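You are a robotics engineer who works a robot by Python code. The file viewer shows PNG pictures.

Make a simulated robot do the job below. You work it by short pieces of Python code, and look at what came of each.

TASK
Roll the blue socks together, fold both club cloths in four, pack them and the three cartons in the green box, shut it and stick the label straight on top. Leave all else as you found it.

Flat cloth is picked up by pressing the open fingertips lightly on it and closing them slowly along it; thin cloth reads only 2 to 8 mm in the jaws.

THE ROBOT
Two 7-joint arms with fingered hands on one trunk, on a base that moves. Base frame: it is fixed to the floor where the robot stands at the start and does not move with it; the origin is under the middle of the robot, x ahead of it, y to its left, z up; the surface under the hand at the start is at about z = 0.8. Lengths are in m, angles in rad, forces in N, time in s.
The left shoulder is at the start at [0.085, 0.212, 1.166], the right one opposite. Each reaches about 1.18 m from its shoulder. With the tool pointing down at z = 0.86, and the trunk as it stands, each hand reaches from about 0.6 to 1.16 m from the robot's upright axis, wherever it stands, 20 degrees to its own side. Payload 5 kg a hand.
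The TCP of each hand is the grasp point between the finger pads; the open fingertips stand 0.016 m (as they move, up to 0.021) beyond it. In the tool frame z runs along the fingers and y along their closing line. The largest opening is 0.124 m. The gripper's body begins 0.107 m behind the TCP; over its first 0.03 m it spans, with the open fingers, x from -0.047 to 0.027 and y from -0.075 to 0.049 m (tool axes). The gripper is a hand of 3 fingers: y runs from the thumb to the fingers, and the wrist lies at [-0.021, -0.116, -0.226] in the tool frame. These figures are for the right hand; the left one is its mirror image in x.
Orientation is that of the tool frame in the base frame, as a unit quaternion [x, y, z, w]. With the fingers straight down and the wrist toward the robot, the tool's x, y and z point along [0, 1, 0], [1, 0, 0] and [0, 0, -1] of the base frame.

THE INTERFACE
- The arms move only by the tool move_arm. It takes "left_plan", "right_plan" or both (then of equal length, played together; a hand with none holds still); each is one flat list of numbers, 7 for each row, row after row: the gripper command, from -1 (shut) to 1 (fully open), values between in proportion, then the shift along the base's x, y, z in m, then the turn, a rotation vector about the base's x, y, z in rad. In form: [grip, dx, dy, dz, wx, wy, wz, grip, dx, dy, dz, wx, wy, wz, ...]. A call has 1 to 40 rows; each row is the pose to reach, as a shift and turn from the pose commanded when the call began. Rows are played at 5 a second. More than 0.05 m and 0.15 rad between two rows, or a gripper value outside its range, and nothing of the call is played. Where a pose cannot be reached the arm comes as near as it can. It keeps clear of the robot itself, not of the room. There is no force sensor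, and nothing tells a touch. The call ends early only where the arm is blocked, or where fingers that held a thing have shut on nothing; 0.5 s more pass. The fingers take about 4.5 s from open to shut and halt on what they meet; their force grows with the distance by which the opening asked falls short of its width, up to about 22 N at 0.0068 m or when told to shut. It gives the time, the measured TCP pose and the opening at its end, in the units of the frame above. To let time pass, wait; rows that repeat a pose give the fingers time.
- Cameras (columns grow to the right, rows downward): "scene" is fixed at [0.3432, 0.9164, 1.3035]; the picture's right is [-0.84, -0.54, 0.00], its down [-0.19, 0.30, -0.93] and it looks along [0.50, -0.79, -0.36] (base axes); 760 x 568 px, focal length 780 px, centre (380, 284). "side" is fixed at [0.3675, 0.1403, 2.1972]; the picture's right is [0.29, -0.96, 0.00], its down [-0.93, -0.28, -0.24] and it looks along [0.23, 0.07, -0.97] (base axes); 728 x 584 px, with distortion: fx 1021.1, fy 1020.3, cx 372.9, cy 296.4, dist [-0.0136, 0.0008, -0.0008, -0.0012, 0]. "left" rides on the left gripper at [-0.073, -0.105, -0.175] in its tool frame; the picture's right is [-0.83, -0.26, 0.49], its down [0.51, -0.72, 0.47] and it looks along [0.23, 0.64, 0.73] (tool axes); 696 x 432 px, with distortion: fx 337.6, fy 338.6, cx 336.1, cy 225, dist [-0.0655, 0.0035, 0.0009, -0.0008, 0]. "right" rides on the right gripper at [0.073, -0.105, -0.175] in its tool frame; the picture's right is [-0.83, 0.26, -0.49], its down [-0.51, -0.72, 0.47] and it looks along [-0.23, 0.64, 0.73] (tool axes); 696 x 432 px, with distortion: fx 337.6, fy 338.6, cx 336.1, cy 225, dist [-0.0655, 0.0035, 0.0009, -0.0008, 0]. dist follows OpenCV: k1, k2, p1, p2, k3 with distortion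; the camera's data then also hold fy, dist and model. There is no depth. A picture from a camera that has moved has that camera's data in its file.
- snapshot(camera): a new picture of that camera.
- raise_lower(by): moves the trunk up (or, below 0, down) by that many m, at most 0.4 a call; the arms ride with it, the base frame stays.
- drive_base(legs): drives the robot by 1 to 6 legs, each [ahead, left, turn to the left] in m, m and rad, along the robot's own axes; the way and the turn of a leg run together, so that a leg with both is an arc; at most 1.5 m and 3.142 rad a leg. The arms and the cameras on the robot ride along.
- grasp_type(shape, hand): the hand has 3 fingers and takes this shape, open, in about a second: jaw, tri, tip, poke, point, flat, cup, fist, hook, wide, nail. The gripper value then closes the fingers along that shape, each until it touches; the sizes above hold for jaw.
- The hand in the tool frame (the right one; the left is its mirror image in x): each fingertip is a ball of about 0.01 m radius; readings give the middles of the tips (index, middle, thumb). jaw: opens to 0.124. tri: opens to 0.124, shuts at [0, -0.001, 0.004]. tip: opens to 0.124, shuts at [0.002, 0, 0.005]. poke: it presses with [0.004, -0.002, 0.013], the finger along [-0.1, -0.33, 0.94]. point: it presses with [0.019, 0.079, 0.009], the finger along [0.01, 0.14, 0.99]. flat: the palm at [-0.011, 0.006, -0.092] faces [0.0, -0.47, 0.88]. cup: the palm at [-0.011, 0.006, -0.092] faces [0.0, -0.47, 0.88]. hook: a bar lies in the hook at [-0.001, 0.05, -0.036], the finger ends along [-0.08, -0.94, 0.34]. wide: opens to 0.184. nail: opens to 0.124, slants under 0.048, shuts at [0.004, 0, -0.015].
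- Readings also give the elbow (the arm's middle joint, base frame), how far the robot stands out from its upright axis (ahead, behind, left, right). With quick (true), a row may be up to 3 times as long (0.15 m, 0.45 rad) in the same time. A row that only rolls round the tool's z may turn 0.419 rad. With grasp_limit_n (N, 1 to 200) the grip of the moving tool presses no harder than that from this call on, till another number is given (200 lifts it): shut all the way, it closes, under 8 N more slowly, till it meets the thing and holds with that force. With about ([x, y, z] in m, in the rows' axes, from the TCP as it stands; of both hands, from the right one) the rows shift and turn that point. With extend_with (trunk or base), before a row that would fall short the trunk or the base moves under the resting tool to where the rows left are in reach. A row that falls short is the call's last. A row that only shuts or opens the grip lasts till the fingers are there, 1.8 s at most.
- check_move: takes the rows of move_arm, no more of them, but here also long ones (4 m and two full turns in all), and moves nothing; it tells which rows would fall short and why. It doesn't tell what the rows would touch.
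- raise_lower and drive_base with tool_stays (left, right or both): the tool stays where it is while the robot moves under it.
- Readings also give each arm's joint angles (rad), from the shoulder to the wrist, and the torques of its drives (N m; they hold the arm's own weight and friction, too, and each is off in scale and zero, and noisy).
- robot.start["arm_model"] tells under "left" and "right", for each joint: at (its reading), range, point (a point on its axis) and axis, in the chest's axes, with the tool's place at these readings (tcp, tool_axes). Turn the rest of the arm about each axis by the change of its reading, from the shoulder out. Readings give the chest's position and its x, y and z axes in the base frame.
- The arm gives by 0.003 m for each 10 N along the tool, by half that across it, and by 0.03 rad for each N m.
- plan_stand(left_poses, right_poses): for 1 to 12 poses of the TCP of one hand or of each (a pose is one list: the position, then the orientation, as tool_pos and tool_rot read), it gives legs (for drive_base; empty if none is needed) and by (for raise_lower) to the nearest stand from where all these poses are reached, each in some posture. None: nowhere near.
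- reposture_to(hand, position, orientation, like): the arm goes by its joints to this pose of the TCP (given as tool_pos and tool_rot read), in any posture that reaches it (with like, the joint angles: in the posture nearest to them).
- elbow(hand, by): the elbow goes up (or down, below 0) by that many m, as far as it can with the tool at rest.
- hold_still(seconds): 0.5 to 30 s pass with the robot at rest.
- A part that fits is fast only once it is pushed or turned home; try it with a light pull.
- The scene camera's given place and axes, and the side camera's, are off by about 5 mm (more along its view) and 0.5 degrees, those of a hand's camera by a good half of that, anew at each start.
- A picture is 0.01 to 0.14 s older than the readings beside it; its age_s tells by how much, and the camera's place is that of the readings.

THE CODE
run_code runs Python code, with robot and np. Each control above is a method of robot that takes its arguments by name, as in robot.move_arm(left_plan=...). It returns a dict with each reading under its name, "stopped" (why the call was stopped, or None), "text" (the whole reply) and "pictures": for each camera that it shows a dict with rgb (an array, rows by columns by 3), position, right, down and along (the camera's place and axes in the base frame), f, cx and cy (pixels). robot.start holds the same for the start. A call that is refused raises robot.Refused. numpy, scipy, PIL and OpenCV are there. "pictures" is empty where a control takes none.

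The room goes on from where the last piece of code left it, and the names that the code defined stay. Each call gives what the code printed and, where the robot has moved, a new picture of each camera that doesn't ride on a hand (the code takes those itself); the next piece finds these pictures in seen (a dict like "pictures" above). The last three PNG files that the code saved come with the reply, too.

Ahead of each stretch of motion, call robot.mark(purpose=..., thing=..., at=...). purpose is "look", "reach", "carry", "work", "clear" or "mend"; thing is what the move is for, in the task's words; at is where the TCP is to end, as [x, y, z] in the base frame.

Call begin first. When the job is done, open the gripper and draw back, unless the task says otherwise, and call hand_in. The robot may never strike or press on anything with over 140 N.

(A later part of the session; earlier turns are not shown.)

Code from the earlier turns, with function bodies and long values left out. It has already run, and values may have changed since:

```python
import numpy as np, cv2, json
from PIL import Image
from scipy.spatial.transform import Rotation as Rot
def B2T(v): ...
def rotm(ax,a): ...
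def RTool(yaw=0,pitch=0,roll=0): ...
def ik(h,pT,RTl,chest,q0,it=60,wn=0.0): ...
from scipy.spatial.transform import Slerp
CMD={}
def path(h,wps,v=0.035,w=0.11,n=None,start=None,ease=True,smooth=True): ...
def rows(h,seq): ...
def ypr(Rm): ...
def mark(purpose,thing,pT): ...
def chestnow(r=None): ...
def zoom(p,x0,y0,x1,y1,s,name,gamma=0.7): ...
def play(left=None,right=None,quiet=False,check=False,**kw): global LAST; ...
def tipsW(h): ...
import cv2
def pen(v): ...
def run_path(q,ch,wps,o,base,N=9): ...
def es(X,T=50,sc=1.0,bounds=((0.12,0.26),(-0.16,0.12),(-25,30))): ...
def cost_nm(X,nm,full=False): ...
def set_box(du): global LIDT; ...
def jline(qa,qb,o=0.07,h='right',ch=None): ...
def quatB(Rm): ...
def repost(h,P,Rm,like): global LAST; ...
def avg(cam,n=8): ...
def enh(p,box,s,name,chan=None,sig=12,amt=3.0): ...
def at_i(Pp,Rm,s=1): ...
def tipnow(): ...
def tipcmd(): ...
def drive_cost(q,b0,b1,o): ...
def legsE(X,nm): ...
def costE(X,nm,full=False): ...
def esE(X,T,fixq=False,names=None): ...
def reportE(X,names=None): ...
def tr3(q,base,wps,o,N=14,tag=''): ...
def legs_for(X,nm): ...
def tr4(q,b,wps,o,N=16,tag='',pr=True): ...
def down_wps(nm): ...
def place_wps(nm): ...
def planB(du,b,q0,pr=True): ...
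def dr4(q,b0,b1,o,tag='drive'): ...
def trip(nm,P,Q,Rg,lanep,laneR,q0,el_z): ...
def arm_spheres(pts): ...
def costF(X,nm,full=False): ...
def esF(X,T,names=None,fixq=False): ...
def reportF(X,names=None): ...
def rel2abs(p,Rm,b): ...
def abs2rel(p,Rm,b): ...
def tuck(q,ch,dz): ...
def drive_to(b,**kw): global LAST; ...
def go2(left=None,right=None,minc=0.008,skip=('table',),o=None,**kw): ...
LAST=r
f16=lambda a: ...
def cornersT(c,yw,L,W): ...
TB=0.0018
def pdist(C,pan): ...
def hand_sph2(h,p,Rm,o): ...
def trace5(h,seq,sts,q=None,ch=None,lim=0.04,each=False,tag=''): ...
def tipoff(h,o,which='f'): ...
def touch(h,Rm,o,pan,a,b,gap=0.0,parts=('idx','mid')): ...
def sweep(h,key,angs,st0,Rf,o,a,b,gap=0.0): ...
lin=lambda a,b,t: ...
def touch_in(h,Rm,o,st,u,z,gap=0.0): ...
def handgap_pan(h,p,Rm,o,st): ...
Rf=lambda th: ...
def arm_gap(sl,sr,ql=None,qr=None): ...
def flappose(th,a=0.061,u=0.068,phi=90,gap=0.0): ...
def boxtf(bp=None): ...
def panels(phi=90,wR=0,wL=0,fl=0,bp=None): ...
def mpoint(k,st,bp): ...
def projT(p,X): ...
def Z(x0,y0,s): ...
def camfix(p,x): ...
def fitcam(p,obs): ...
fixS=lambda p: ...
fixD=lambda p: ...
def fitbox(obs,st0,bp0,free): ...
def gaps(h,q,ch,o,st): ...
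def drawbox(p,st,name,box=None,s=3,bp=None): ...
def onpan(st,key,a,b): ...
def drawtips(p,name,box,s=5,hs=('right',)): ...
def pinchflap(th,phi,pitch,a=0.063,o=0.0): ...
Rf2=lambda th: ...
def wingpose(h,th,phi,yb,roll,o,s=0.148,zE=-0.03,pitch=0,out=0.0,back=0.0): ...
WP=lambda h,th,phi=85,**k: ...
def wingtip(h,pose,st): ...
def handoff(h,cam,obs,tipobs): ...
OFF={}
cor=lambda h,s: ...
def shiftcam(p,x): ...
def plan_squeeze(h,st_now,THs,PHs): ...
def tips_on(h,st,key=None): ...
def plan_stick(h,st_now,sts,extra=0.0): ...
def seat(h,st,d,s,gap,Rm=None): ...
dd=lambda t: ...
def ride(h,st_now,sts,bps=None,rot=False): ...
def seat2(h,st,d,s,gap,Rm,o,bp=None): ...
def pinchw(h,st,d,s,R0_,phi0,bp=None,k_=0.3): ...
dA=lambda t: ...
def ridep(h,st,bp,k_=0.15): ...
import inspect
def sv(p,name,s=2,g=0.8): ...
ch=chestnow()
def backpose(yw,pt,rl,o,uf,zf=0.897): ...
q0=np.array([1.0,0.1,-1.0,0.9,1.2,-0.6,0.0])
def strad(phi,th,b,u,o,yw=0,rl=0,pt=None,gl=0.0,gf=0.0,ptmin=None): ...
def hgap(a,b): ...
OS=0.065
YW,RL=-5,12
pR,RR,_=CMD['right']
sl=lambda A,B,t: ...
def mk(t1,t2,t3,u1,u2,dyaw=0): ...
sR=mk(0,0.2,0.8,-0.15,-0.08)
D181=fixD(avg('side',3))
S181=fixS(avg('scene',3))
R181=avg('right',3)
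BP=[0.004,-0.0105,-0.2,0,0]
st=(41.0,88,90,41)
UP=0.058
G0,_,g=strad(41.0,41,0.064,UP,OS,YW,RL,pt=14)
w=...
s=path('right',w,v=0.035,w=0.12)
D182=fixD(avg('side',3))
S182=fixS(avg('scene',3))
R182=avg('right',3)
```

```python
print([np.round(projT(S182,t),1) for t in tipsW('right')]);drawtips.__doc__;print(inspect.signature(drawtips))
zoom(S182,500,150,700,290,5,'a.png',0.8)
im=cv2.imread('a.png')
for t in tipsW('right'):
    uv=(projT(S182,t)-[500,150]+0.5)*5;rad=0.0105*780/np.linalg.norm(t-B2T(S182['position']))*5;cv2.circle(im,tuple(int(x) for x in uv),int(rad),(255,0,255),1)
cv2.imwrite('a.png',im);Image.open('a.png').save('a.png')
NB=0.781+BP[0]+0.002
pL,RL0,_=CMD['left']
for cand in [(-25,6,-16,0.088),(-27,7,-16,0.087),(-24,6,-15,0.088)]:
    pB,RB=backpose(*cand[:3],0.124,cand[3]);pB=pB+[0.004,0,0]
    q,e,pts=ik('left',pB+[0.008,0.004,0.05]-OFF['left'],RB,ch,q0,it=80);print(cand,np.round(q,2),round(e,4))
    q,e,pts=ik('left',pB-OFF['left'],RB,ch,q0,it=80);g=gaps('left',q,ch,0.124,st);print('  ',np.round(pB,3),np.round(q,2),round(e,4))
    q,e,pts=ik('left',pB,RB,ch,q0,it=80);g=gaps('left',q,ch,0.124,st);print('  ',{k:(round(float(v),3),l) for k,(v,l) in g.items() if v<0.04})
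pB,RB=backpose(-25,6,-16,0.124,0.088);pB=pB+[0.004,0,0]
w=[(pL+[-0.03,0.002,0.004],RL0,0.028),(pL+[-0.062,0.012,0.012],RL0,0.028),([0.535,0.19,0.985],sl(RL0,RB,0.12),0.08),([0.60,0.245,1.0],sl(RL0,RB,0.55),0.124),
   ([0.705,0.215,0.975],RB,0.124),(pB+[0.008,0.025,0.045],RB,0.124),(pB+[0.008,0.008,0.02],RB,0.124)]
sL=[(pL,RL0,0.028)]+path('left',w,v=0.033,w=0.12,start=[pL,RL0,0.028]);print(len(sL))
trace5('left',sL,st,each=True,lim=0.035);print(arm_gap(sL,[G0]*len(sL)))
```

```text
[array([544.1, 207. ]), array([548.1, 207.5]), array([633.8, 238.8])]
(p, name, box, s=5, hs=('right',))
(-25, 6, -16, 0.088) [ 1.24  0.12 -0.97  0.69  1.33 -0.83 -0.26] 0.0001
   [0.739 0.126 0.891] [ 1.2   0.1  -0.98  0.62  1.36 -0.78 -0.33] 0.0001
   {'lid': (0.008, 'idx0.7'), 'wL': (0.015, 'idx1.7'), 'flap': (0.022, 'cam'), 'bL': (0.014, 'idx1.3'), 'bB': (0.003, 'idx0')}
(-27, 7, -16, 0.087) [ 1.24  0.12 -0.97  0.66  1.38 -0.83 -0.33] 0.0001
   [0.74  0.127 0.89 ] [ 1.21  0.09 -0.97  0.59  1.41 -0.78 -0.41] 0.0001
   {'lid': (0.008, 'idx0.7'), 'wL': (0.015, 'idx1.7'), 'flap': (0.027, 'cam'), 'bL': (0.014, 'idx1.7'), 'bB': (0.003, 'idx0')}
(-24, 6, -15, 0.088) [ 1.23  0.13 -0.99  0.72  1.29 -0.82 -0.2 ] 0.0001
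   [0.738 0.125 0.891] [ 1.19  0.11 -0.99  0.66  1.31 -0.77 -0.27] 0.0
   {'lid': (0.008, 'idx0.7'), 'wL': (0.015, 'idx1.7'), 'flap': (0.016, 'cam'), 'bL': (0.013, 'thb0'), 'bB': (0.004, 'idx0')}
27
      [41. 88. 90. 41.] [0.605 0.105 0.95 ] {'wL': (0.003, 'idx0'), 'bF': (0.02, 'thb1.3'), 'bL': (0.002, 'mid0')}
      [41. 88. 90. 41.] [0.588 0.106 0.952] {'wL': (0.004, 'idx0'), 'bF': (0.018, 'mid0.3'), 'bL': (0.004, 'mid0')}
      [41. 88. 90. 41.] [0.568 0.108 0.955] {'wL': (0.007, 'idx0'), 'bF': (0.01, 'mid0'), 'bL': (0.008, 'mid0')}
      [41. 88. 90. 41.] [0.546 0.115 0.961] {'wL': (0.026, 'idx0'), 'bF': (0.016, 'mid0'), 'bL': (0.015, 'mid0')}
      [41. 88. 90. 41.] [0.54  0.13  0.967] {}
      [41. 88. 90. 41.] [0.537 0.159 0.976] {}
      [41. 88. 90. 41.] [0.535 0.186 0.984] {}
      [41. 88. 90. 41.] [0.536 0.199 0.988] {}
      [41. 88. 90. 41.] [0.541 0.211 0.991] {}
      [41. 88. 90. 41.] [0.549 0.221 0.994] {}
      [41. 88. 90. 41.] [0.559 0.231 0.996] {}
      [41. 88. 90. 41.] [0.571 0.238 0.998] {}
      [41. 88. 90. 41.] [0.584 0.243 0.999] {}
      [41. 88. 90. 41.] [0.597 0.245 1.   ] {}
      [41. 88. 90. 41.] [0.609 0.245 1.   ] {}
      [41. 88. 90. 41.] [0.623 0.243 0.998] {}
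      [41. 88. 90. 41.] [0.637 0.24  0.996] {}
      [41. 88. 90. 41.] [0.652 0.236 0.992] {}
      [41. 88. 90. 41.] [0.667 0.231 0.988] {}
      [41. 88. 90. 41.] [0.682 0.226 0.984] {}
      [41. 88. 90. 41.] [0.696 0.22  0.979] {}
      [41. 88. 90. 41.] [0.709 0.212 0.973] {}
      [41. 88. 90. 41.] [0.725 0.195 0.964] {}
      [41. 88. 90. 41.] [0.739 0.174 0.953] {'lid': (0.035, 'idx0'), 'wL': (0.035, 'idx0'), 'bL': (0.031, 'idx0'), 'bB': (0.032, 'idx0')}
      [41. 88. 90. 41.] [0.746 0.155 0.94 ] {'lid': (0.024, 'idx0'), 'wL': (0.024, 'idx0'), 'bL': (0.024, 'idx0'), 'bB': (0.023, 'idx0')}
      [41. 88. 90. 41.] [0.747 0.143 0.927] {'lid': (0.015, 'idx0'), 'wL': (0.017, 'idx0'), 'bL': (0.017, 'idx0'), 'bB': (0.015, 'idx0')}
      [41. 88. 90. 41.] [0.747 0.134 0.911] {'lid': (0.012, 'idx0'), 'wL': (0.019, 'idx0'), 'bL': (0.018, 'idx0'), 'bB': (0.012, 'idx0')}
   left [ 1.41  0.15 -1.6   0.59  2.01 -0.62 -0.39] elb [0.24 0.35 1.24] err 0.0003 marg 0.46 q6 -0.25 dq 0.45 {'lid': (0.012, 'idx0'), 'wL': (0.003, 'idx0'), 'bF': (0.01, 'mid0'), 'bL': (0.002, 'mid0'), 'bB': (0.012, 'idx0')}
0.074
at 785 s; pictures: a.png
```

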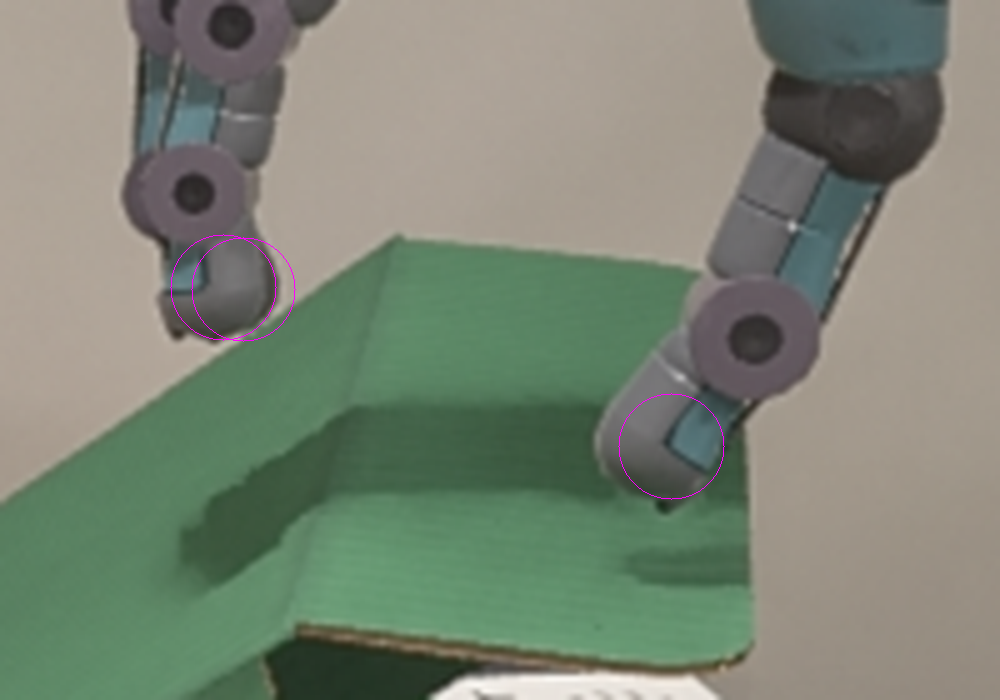

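```python
OFFR=np.array([0.0035,0.0,0.0])
def qs(h,seq,q=None):
    q=np.array(LAST[h+'_joint angles'] if q is None else q,float)
    for p,Rm,o in seq:
        q,e,pts=ik(h,np.array(p,float),Rm,chestnow(),q);print(np.round(p,3),ypr(Rm),np.round(q,2),round(e,4),np.round(pts[3],2))
qs('left',sL[3:])
```

```text
[0.546 0.115 0.961] [ 67.7   5.8 -71.9] [ 0.37  0.11 -0.69  1.75 -0.87 -1.05  2.44] 0.0 [-0.07  0.28  0.92]
[0.54  0.13  0.967] [ 61.9   9.5 -70.6] [ 0.37  0.16 -0.68  1.79 -0.81 -1.04  2.38] 0.0 [-0.08  0.31  0.92]
[0.537 0.159 0.976] [ 54.6  13.7 -68.7] [ 0.38  0.25 -0.67  1.85 -0.7  -1.    2.31] 0.0 [-0.08  0.35  0.93]
[0.535 0.186 0.984] [ 47.9  17.2 -66.4] [ 0.4   0.33 -0.66  1.88 -0.59 -0.96  2.24] 0.0 [-0.09  0.39  0.94]
[0.536 0.199 0.988] [ 40.6  20.2 -63.4] [ 0.43  0.41 -0.67  1.9  -0.49 -0.92  2.17] 0.0 [-0.08  0.43  0.96]
[0.541 0.211 0.991] [ 33.8  22.3 -59.9] [ 0.48  0.49 -0.69  1.9  -0.37 -0.87  2.09] 0.0 [-0.08  0.46  0.98]
[0.549 0.221 0.994] [ 27.7  23.5 -56.2] [ 0.54  0.56 -0.73  1.88 -0.25 -0.81  2.01] 0.0 [-0.06  0.49  1.  ]
[0.559 0.231 0.996] [ 22.1  23.9 -52.4] [ 0.62  0.63 -0.79  1.85 -0.12 -0.75  1.93] 0.0 [-0.05  0.52  1.03]
[0.571 0.238 0.998] [ 16.9  23.7 -48.5] [ 0.71  0.68 -0.86  1.81  0.01 -0.68  1.83] 0.0 [-0.03  0.55  1.06]
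[0.584 0.243 0.999] [ 12.   23.  -44.5] [ 0.82  0.72 -0.96  1.76  0.16 -0.61  1.72] 0.0 [-0.01  0.56  1.1 ]
[0.597 0.245 1.   ] [  7.3  22.  -40.7] [ 0.95  0.75 -1.07  1.7   0.31 -0.55  1.59] 0.0 [0.02 0.58 1.13]
[0.609 0.245 1.   ] [  2.8  20.6 -36.8] [ 1.08  0.76 -1.21  1.63  0.49 -0.48  1.44] 0.0001 [0.04 0.58 1.17]
[0.623 0.243 0.998] [ -1.6  18.9 -33.1] [ 1.22  0.75 -1.37  1.56  0.69 -0.41  1.27] 0.0001 [0.07 0.59 1.21]
[0.637 0.24  0.996] [ -5.9  16.9 -29.6] [ 1.38  0.72 -1.56  1.47  0.95 -0.34  1.06] 0.0003 [0.1  0.58 1.25]
[0.652 0.236 0.992] [-10.2  14.8 -26.2] [ 1.54  0.65 -1.79  1.38  1.32 -0.26  0.76] 0.0 [0.13 0.56 1.3 ]
[0.667 0.231 0.988] [-14.3  12.5 -23.1] [ 1.59  0.59 -1.87  1.27  1.76 -0.28  0.31] 0.0 [0.16 0.54 1.32]
[0.682 0.226 0.984] [-18.4  10.1 -20.2] [ 1.54  0.53 -1.76  1.16  1.87 -0.42  0.05] 0.0 [0.17 0.51 1.3 ]
[0.696 0.22  0.979] [-22.3   7.7 -17.6] [ 1.52  0.46 -1.69  1.04  1.93 -0.54 -0.12] 0.0001 [0.19 0.49 1.29]
[0.709 0.212 0.973] [-25.   6. -16.] [ 1.5   0.4  -1.66  0.93  1.97 -0.62 -0.24] 0.0 [0.2  0.46 1.28]
[0.725 0.195 0.964] [-25.   6. -16.] [ 1.49  0.33 -1.64  0.83  1.99 -0.63 -0.28] 0.0 [0.22 0.43 1.27]
[0.739 0.174 0.953] [-25.   6. -16.] [ 1.47  0.26 -1.62  0.74  2.   -0.64 -0.32] 0.0 [0.23 0.4  1.26]
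[0.746 0.155 0.94 ] [-25.   6. -16.] [ 1.45  0.2  -1.61  0.66  2.01 -0.64 -0.35] 0.0 [0.23 0.37 1.25]
[0.747 0.143 0.927] [-25.   6. -16.] [ 1.43  0.18 -1.61  0.63  2.01 -0.63 -0.36] 0.0 [0.24 0.36 1.24]
[0.747 0.134 0.911] [-25.   6. -16.] [ 1.41  0.15 -1.6   0.59  2.01 -0.62 -0.39] 0.0 [0.24 0.35 1.24]
at 785 s; pictures: none, as the robot has not moved
```

```python
w=[(pL+[-0.03,0.002,0.004],RL0,0.028),(pL+[-0.062,0.012,0.012],RL0,0.028),([0.54,0.185,0.985],RTool(62,2,-62),0.08),([0.59,0.225,1.0],RTool(40,-4,-36),0.124),([0.65,0.22,0.99],RTool(8,-4,-19),0.124),
   ([0.712,0.2,0.968],RTool(-20,3,-15),0.124),(pB+[0.008,0.025,0.045],RB,0.124),(pB+[0.008,0.008,0.02],RB,0.124)]
sL=[(pL,RL0,0.028)]+path('left',w,v=0.033,w=0.125,start=[pL,RL0,0.028]);print(len(sL))
qs('left',sL[3:]);trace5('left',sL[4:],st,lim=0.05);print(arm_gap(sL,[G0]*len(sL)))
print(robot.check_move(left_plan=rows('left',sL))['text'])
```

```text
27
[0.545 0.115 0.96 ] [ 67.7   5.8 -71.9] [ 0.37  0.11 -0.69  1.75 -0.87 -1.05  2.44] 0.0 [-0.08  0.28  0.92]
[0.542 0.13  0.968] [ 66.3   5.  -69.5] [ 0.38  0.16 -0.67  1.8  -0.77 -1.06  2.35] 0.0 [-0.08  0.31  0.92]
[0.54  0.159 0.977] [ 64.2   3.7 -66. ] [ 0.4   0.23 -0.65  1.86 -0.6  -1.06  2.23] 0.0 [-0.07  0.34  0.93]
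[0.54  0.184 0.985] [ 62.2   2.1 -62.3] [ 0.43  0.3  -0.63  1.9  -0.43 -1.08  2.12] 0.0 [-0.07  0.38  0.94]
[0.542 0.195 0.989] [ 58.   2. -58.] [ 0.48  0.36 -0.63  1.91 -0.27 -1.1   2.02] 0.0 [-0.06  0.41  0.96]
[0.548 0.205 0.992] [ 54.    1.5 -53.5] [ 0.54  0.42 -0.64  1.91 -0.12 -1.11  1.92] 0.0 [-0.04  0.44  0.98]
[0.558 0.214 0.996] [ 50.1   0.5 -48.8] [ 0.61  0.46 -0.66  1.88  0.03 -1.13  1.81] 0.0 [-0.02  0.46  1.  ]
[0.57  0.22  0.998] [ 46.4  -0.8 -44.2] [ 0.69  0.49 -0.69  1.83  0.18 -1.14  1.7 ] 0.0 [0.   0.48 1.02]
[0.582 0.224 1.   ] [ 42.7  -2.6 -39.4] [ 0.77  0.51 -0.72  1.78  0.32 -1.16  1.58] 0.0 [0.03 0.49 1.04]
[0.593 0.225 1.   ] [ 38.2  -3.7 -35.2] [ 0.84  0.51 -0.75  1.71  0.44 -1.17  1.45] 0.0 [0.05 0.49 1.06]
[0.603 0.225 0.999] [ 31.7  -3.  -31.9] [ 0.89  0.52 -0.79  1.65  0.53 -1.14  1.32] 0.0 [0.06 0.5  1.08]
[0.614 0.224 0.998] [ 25.4  -2.7 -28.6] [ 0.95  0.51 -0.82  1.58  0.62 -1.12  1.17] 0.0 [0.08 0.5  1.1 ]
[0.626 0.223 0.995] [ 19.3  -2.8 -25.3] [ 1.01  0.5  -0.86  1.51  0.71 -1.11  1.03] 0.0 [0.1  0.49 1.11]
[0.638 0.221 0.993] [ 13.5  -3.2 -22. ] [ 1.06  0.47 -0.89  1.43  0.78 -1.11  0.87] 0.0 [0.12 0.48 1.13]
[0.65 0.22 0.99] [  7.8  -3.9 -19. ] [ 1.11  0.44 -0.92  1.34  0.86 -1.11  0.72] 0.0 [0.13 0.47 1.14]
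[0.664 0.218 0.987] [  0.9  -2.1 -18.3] [ 1.13  0.42 -0.93  1.26  0.93 -1.05  0.55] 0.0 [0.14 0.47 1.15]
[0.679 0.214 0.982] [ -5.7  -0.3 -17.5] [ 1.15  0.39 -0.93  1.18  1.01 -1.01  0.38] 0.0 [0.16 0.45 1.15]
[0.693 0.209 0.977] [-12.    1.2 -16.5] [ 1.17  0.35 -0.93  1.08  1.09 -0.97  0.19] 0.0 [0.17 0.44 1.16]
[0.707 0.202 0.97 ] [-18.    2.6 -15.4] [ 1.2   0.31 -0.93  0.98  1.17 -0.96  0.01] 0.0 [0.18 0.42 1.17]
[0.722 0.192 0.963] [-21.2   3.7 -15.3] [ 1.21  0.26 -0.92  0.88  1.22 -0.93 -0.12] 0.0 [0.19 0.4  1.17]
[0.737 0.173 0.952] [-22.9   4.7 -15.6] [ 1.23  0.19 -0.9   0.76  1.26 -0.91 -0.22] 0.0 [0.21 0.37 1.18]
[0.746 0.155 0.94 ] [-24.5   5.7 -15.9] [ 1.24  0.14 -0.89  0.67  1.29 -0.88 -0.3 ] 0.0 [0.22 0.34 1.18]
[0.747 0.143 0.927] [-25.   6. -16.] [ 1.23  0.11 -0.89  0.63  1.3  -0.86 -0.33] 0.0 [0.22 0.33 1.18]
[0.747 0.134 0.911] [-25.   6. -16.] [ 1.22  0.08 -0.88  0.59  1.3  -0.84 -0.36] 0.0 [0.22 0.32 1.17]
   left [ 1.22  0.08 -0.88  0.59  1.3  -0.84 -0.36] elb [0.22 0.32 1.17] err 0.0001 marg 0.49 q6 -0.84 dq 0.23 {'lid': (0.012, 'idx0'), 'wL': (0.017, 'idx0'), 'flap': (0.037, 'cam'), 'bF': (0.041, 'thb0'), 'bL': (0.017, 'idx0'), 'bB': (0.012, 'idx0')}
0.064
every row is in reach
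left fingertips at the last pose, as now bent (base frame): [[0.69, 0.326, 0.911], [0.694, 0.349, 0.904], [0.673, 0.337, 0.909]]
at 785 s; pictures: scene, side
```

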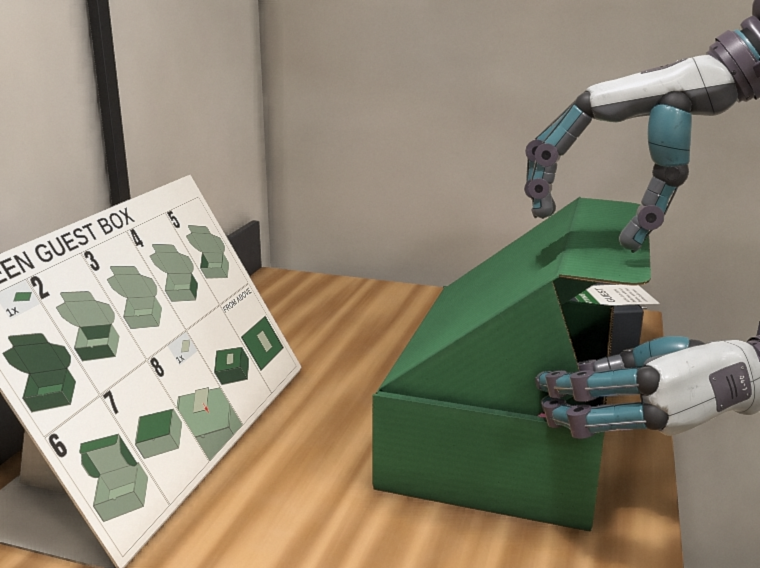

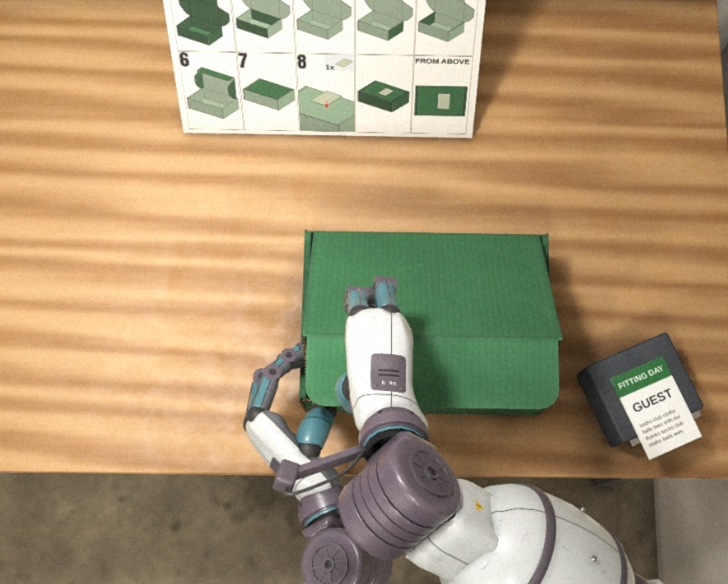

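```python
def cr(P_): return (P_[0]-OFFR,P_[1],P_[2])
G1=cr(strad(41.0,44,0.066,UP,OS,YW,RL,pt=14)[0]);print(np.round(G1[0],3))
sr=path('right',[G1],n=2)
sl_=[tuple(CMD['left'])]*2+sL[:23]
mark('reach','back-left corner of the green box',pB)
r=play(left=sl_,right=sr)
D183=fixD(avg('side',3));S183=fixS(avg('scene',3));L183=avg('left',3)
drawbox(S183,st,'a.png',(340,100,760,568),2);drawbox(D183,st,'b.png',(180,180,728,584),2);sv(L183,'c.png',2,0.6)
```

```text
[0.592 0.052 1.086]
stopped: None clock 791.8
left [0.7225 0.1925 0.9621] ypr [-21.2   3.9 -15.2] err mm [ 0.8  0.3 -0.7] open 0.1179 elbow [0.194 0.398 1.171] 
   q [1.211, 0.255, -0.918, 0.874, 1.223, -0.932, -0.119] tq [48.98, 2.31, 6.16, 7.97, 0.89, 1.87, -0.34]
right [0.5912 0.0519 1.0863] ypr [-5.  14.2 12. ] err mm [-0.3  0.2  0.4] open 0.063 elbow [ 0.217 -0.339  1.078] 
   q [0.881, 0.508, -0.721, 1.911, 0.199, -1.504, 1.127] tq [34.29, 4.22, 10.1, 12.74, -1.37, 0.64, -0.71]
at 795 s; pictures: scene, side, a.png, b.png, c.png
```

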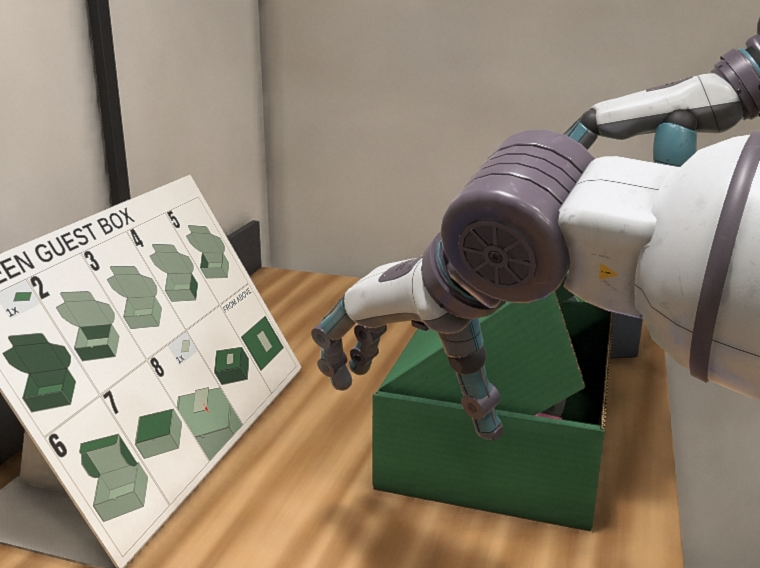

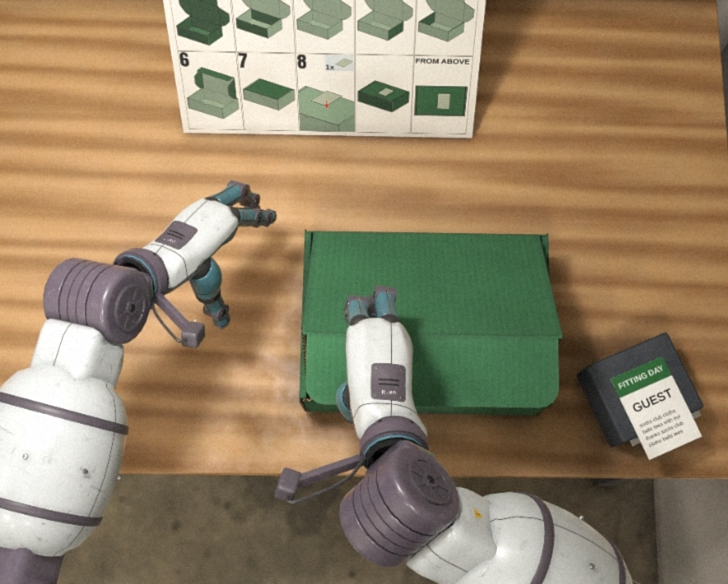

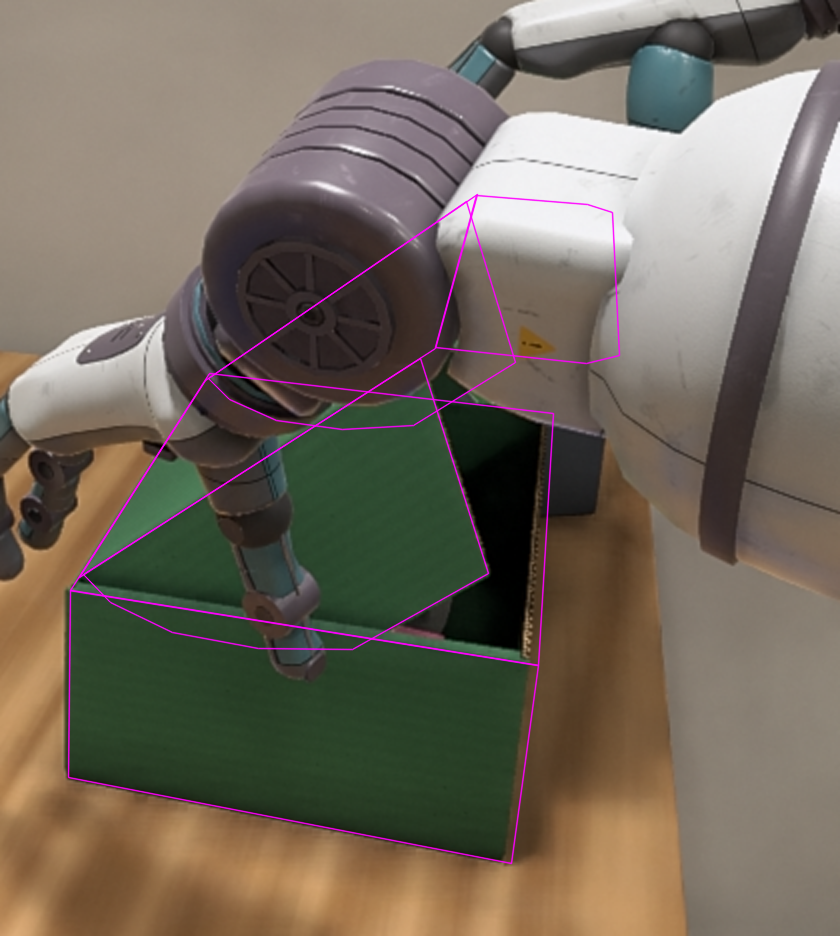

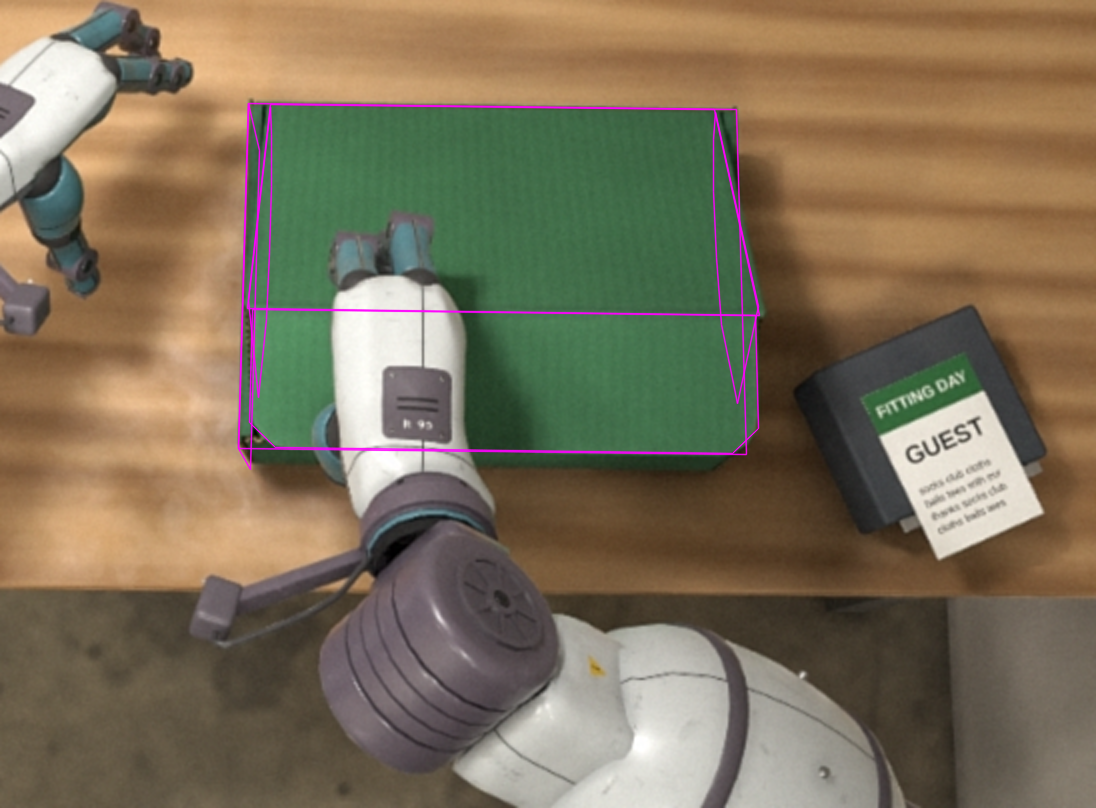

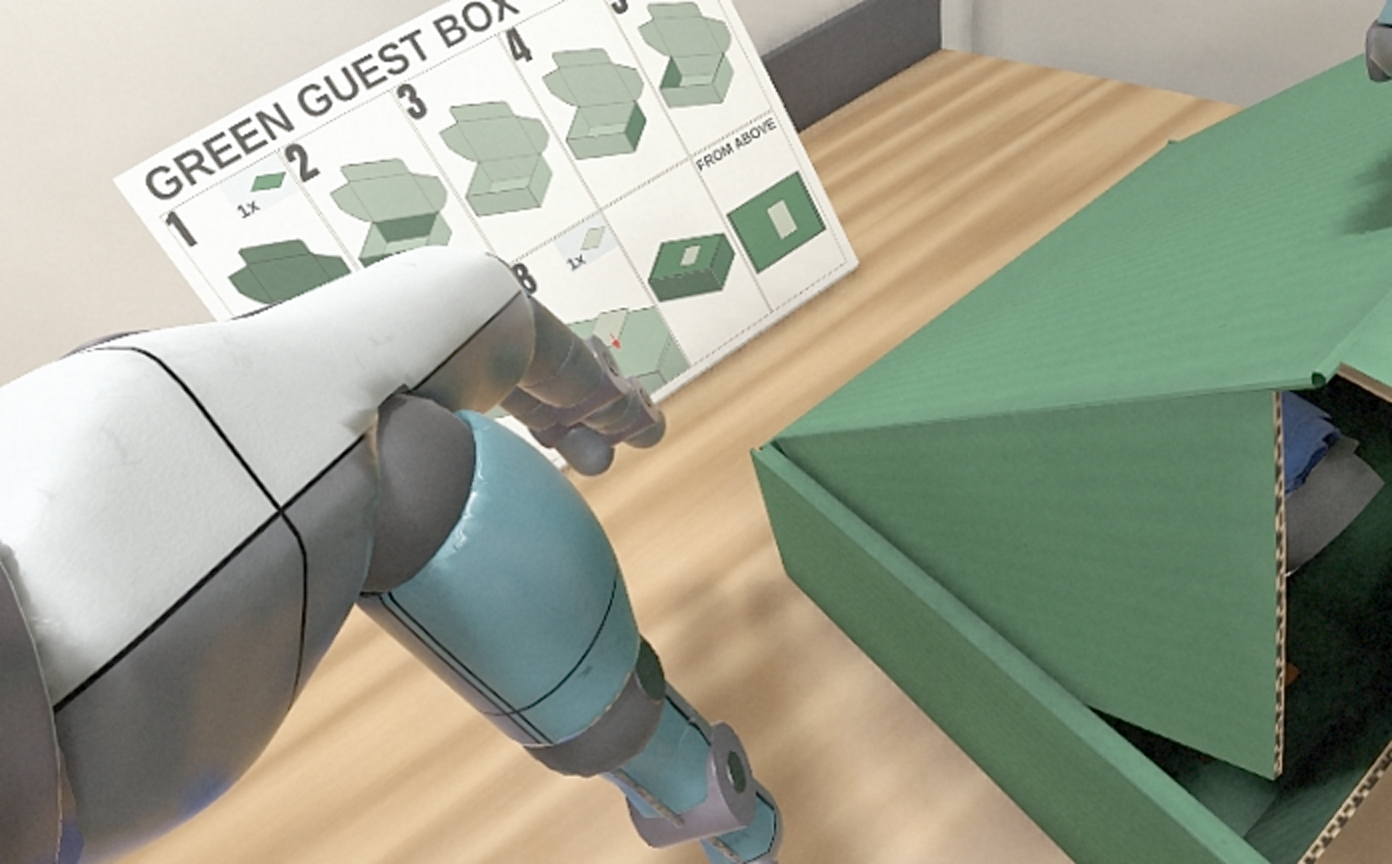

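```python
r=robot.snapshot(camera='left');print({k:r[k] for k in r if 'left' in k and ('finger' in k or 'opening' in k)})
LAST={**LAST,**{k:v for k,v in r.items() if k.startswith('left') or k.startswith('right')}}
print(np.round(tipsW('left'),4))
def dtips(p,h,box,s,name,off=np.zeros(3),g=0.7):
    x0,y0,x1,y1=box;im=(255*(np.clip(p['rgb'],0,255)/255.)**g).astype('u1')[y0:y1,x0:x1];im=cv2.resize(im,None,fx=s,fy=s,interpolation=cv2.INTER_CUBIC)
    for t in tipsW(h):
        t=t+off;uv=(projT(p,t)-[x0,y0]+0.5)*s;rad=0.0105*p['f']/np.linalg.norm(t-B2T(p['position']))*s;cv2.circle(im,tuple(int(round(x)) for x in uv),int(rad),(255,0,255),1,cv2.LINE_AA)
    Image.fromarray(im).save(name)
dtips(S183,'left',(300,290,530,460),5,'a.png');dtips(D183,'left',(170,170,330,340),6,'b.png')
```

```text
{}
[[0.7843 0.1601 0.9647]
 [0.7959 0.1811 0.958 ]
 [0.6552 0.217  0.9549]]
at 797 s; pictures: a.png, b.png
```

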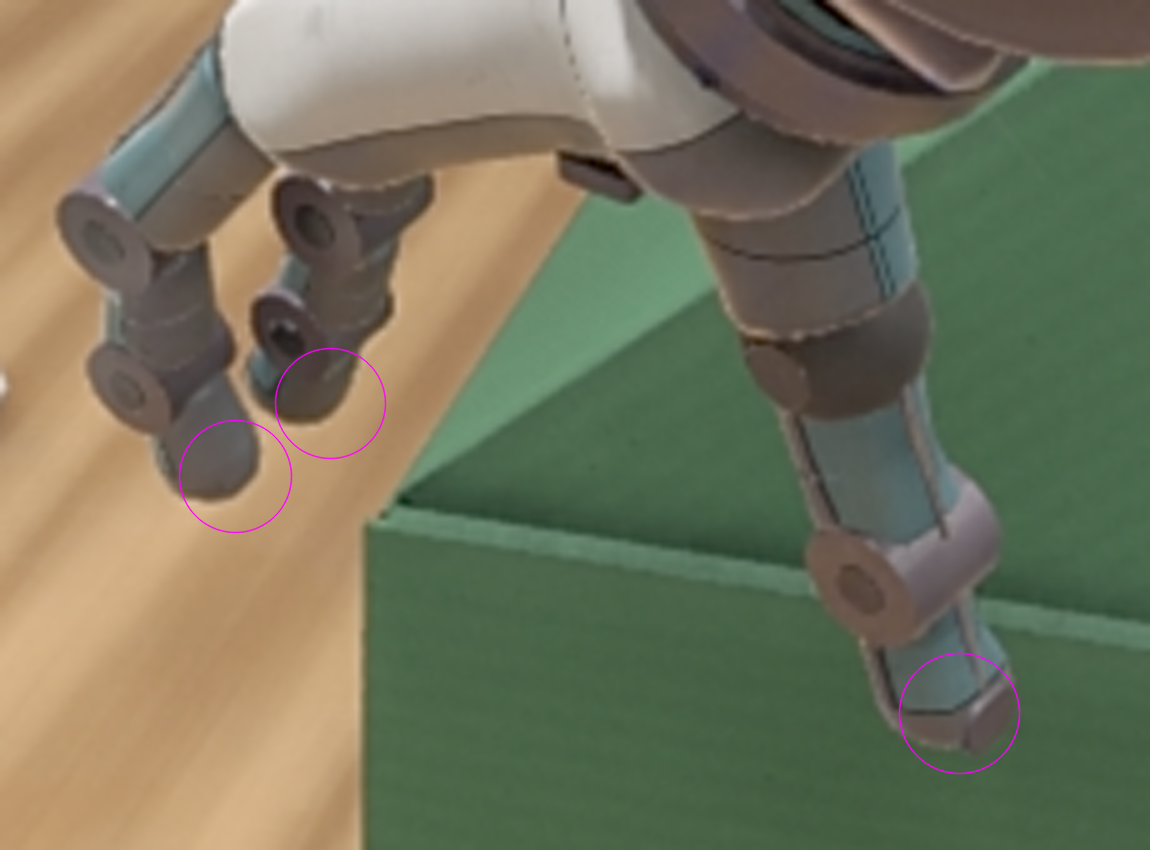

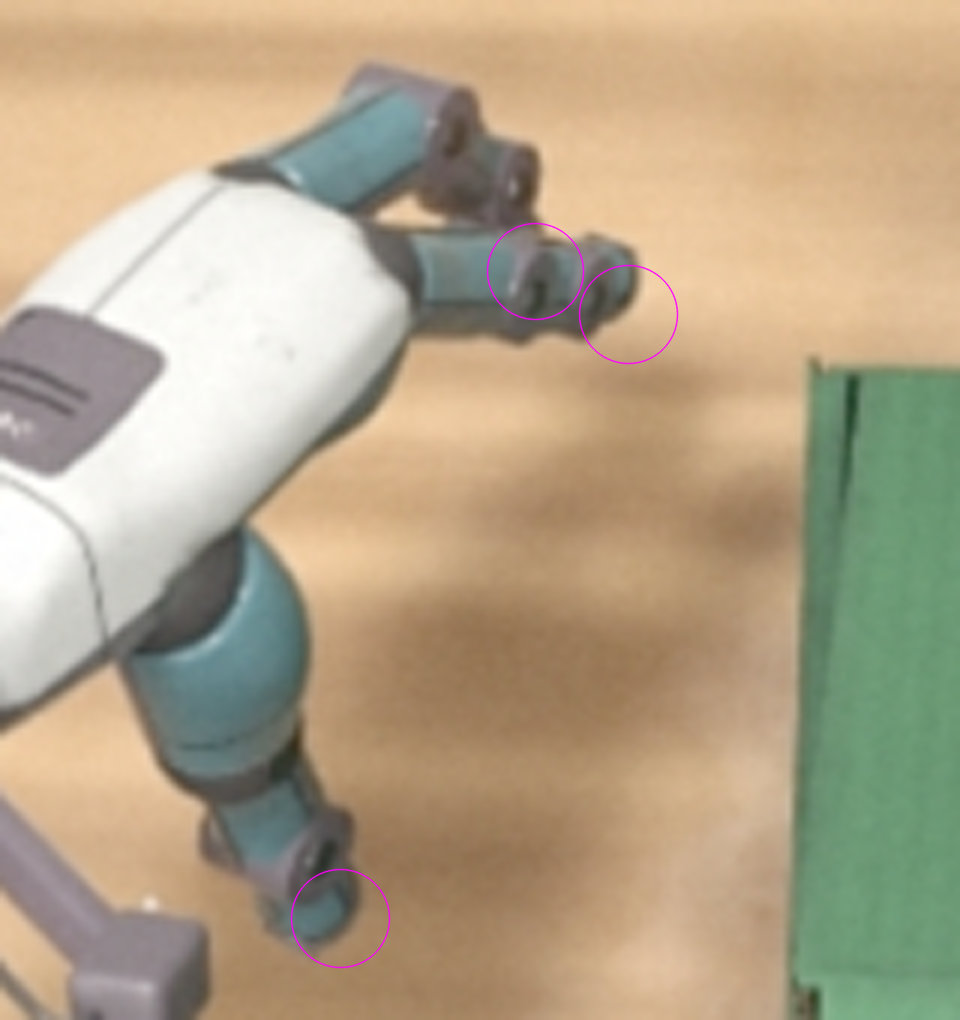

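```python
pT=pB-[0.004,0,0]
wl=[(pT+[0.011,0.028,0.05],RB,0.124),(pT+[0.009,0.007,0.02],RB,0.124),(pT+[0.004,0,0.002],RB,0.124),(pT,RB,0.124)]
wl=[(p-OFF['left'],a,b) for p,a,b in wl]
sl_=path('left',wl,v=0.022,w=0.1);print(len(sl_))
trace5('left',[(p+OFF['left'],a,b) for p,a,b in sl_],st,lim=0.03)
sts=[(41,50,0.067),(40.5,57,0.067),(39.5,64,0.067),(38.3,70,0.066),(37,76,0.065),(35.6,82,0.063),(34.2,88,0.061)]
sr=[];pts_=[]
for i,s_ in enumerate(sts):
    P_,pt,g=strad(*s_,UP,OS,YW,RL,ptmin=14+i*2.0,gl=0.004);sr.append(cr(P_));print(s_,np.round(P_[0],3),round(pt,1),round(g,3),hgap((pT,RB,0.124),P_))
trace5('right',sr,[(a,88,88,b) for a,b,_ in sts],lim=0.04);print(arm_gap([(pT,RB,0.124)]*len(sr),sr))
```

```text
7
   left [ 1.19  0.1  -0.9   0.65  1.29 -0.82 -0.33] elb [0.21 0.33 1.16] err 0.0003 marg 0.49 q6 -0.82 dq 0.07 {'lid': (0.004, 'idx0.7'), 'wL': (0.012, 'idx1.3'), 'flap': (0.022, 'cam'), 'bL': (0.011, 'idx1.3'), 'bB': (-0.001, 'idx0')}
(41, 50, 0.067) [0.593 0.052 1.079] 14.0 0.012 (0.07, 'cam', 'idx0')
(40.5, 57, 0.067) [0.592 0.051 1.07 ] 16.0 0.007 (0.07, 'cam', 'idx0')
(39.5, 64, 0.067) [0.59  0.051 1.061] 20.3 0.004 (0.07, 'cam', 'idx0')
(38.3, 70, 0.066) [0.589 0.05  1.053] 25.8 0.004 (0.071, 'cam', 'idx0')
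Traceback (most recent call last):
  File "code397", line 9, in <module>
    P_,pt,g=strad(*s_,UP,OS,YW,RL,ptmin=14+i*2.0,gl=0.004);sr.append(cr(P_));print(s_,np.round(P_[0],3),round(pt,1),round(g,3),hgap((pT,RB,0.124),P_))
            ~~~~~^^^^^^^^^^^^^^^^^^^^^^^^^^^^^^^^^^^^^^^^^
  File "code386", line 12, in strad
    pt=brentq(g,-60,75)
ValueError: f(a) and f(b) must have different signs
at 797 s; pictures: none, as the robot has not moved
```

```python
def strad(phi,th,b,u,o,yw=0,rl=0,pt=None,gl=0.0,gf=0.0,ptmin=-30):
    P=panels(phi,88,88,th);O,e1,e2,m,_=P['flap'];c=O+(u-O[1])*e1+b*e2+(0.0115+TB+gf)*m
    def pose(pt_): Rm=RTool(yw,pt_,rl);return c-Rm@tipoff('right',o,'t'),Rm
    def g(pt_):
        p,Rm=pose(pt_);Ol,_,_,ml,_=P['lid'];return min((p+Rm@tipoff('right',o,w)-Ol)@ml for w in 'im')-0.0105-TB-gl
    if pt is None:
        pt=ptmin
        while g(pt)<0 and pt<60: pt+=0.1
    p,Rm=pose(pt);return (p,Rm,o),pt,g(pt)+gl
OS=0.08
def foldseq(sts,pts,gl=0.003,show_=True):
    sr=[]
    for s_,pm in zip(sts,pts):
        P_,pt,g=strad(*s_,UP,OS,YW,RL,ptmin=pm,gl=gl);sr.append(cr(P_))
        Ol,_,e2,ml,_=panels(s_[0])['lid']
        if show_: print(s_,np.round(P_[0],3),round(pt,1),round(g,3),'s',round((P_[0]+P_[1]@tipoff('right',OS,'m')-Ol)@e2,3),hgap((pT,RB,0.124),P_))
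    return sr
sr=foldseq(sts,[14,14.5,15,16,17,18,19])
foldseq([(32,96,0.059),(29,103,0.056),(26,105,0.054),(22,103,0.05),(18,100,0.043),(14,97,0.033)],[15]*6,0.0)
trace5('right',sr,[(a,88,88,b) for a,b,_ in sts],lim=0.04);print(arm_gap([(pT,RB,0.124)]*len(sr),sr))
```

```text
(41, 50, 0.067) [0.601 0.051 1.081] 14 0.024 s 0.211 (0.077, 'cam', 'idx0')
(40.5, 57, 0.067) [0.599 0.051 1.072] 14.5 0.018 s 0.206 (0.076, 'cam', 'idx0')
(39.5, 64, 0.067) [0.598 0.051 1.06 ] 15 0.012 s 0.199 (0.076, 'cam', 'idx0')
(38.3, 70, 0.066) [0.598 0.05  1.049] 16 0.009 s 0.192 (0.077, 'cam', 'idx0')
(37, 76, 0.065) [0.599 0.05  1.039] 17 0.006 s 0.186 (0.078, 'cam', 'idx0.3')
(35.6, 82, 0.063) [0.602 0.05  1.03 ] 18 0.005 s 0.178 (0.08, 'cam', 'idx0.7')
(34.2, 88, 0.061) [0.605 0.05  1.021] 19 0.004 s 0.171 (0.082, 'cam', 'idx1.3')
(32, 96, 0.059) [0.61  0.05  1.006] 16.9 0.0 s 0.157 (0.083, 'cam', 'idx2.7')
(29, 103, 0.056) [0.613 0.05  0.994] 17.9 0.0 s 0.148 (0.082, 'cam', 'idx3.7')
(26, 105, 0.054) [0.612 0.05  0.985] 19.4 0.0 s 0.145 (0.08, 'cam', 'idx3.7')
(22, 103, 0.05) [0.608 0.05  0.975] 20.4 0.0 s 0.145 (0.08, 'cam', 'idx3.7')
(18, 100, 0.043) [0.605 0.05  0.967] 19.3 0.0 s 0.143 (0.08, 'cam', 'idx4')
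(14, 97, 0.033) [0.604 0.05  0.959] 16.3 0.0 s 0.14 (0.08, 'cam', 'idx4')
   right [ 0.79  0.52 -0.77  1.87  0.04 -1.35  1.2 ] elb [ 0.19 -0.35  1.05] err 0.0003 marg 0.52 q6 -1.35 dq 0.03 {'lid': (0.002, 'mid0'), 'flap': (0.002, 'thb0')}
0.074
at 797 s; pictures: none, as the robot has not moved
```

```python
mark('reach','back-left corner of the green box',sl_[-1][0])
r=play(left=sl_,quiet=True)
mark('work','front flap of the green box',sr[-1][0])
r=play(right=sr)
D184=fixD(avg('side',3));S184=fixS(avg('scene',3));L184=avg('left',3);R184=avg('right',3)
st=(34.2,88,88,88)
drawbox(S184,st,'a.png',(340,100,760,568),2);drawbox(D184,st,'b.png',(180,180,728,584),2)
def two(a,b,name,s=1.6,g=0.65):
    im=np.vstack([(255*(np.clip(p['rgb'],0,255)/255.)**g).astype('u1') for p in (a,b)]);Image.fromarray(cv2.resize(im,None,fx=s,fy=s,interpolation=cv2.INTER_CUBIC)).save(name)
two(L184,R184,'c.png');print(LAST['left_fingertips'],LAST['right_fingertips'])
```

```text
stopped: None clock 800.8
left [0.7311 0.1196 0.8854] ypr [-24.7   5.9 -15.9] err mm [0.6 0.3 0.4] open 0.117 elbow [0.208 0.325 1.154] 
   q [1.178, 0.101, -0.923, 0.656, 1.288, -0.798, -0.304] tq [47.49, -0.99, 3.89, 9.93, 1.07, 0.79, -0.24]
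right [0.5993 0.0503 1.0215] ypr [-4.7 18.7 12.1] err mm [-1.8  0.4  0.4] open 0.0801 elbow [ 0.187 -0.347  1.052] 
   q [0.789, 0.517, -0.766, 1.868, 0.049, -1.354, 1.192] tq [32.7, 6.61, 10.48, 12.42, -2.03, 0.73, -0.62]
[[-0.0082, 0.0707, 0.0041], [0.0164, 0.0725, 0.0047], [0.0005, -0.0719, 0.0025]] [[0.0091, 0.0496, 0.0057], [-0.0158, 0.0498, 0.005], [0.0008, -0.0533, 0.0028]]
at 805 s; pictures: scene, side, a.png, b.png, c.png
```

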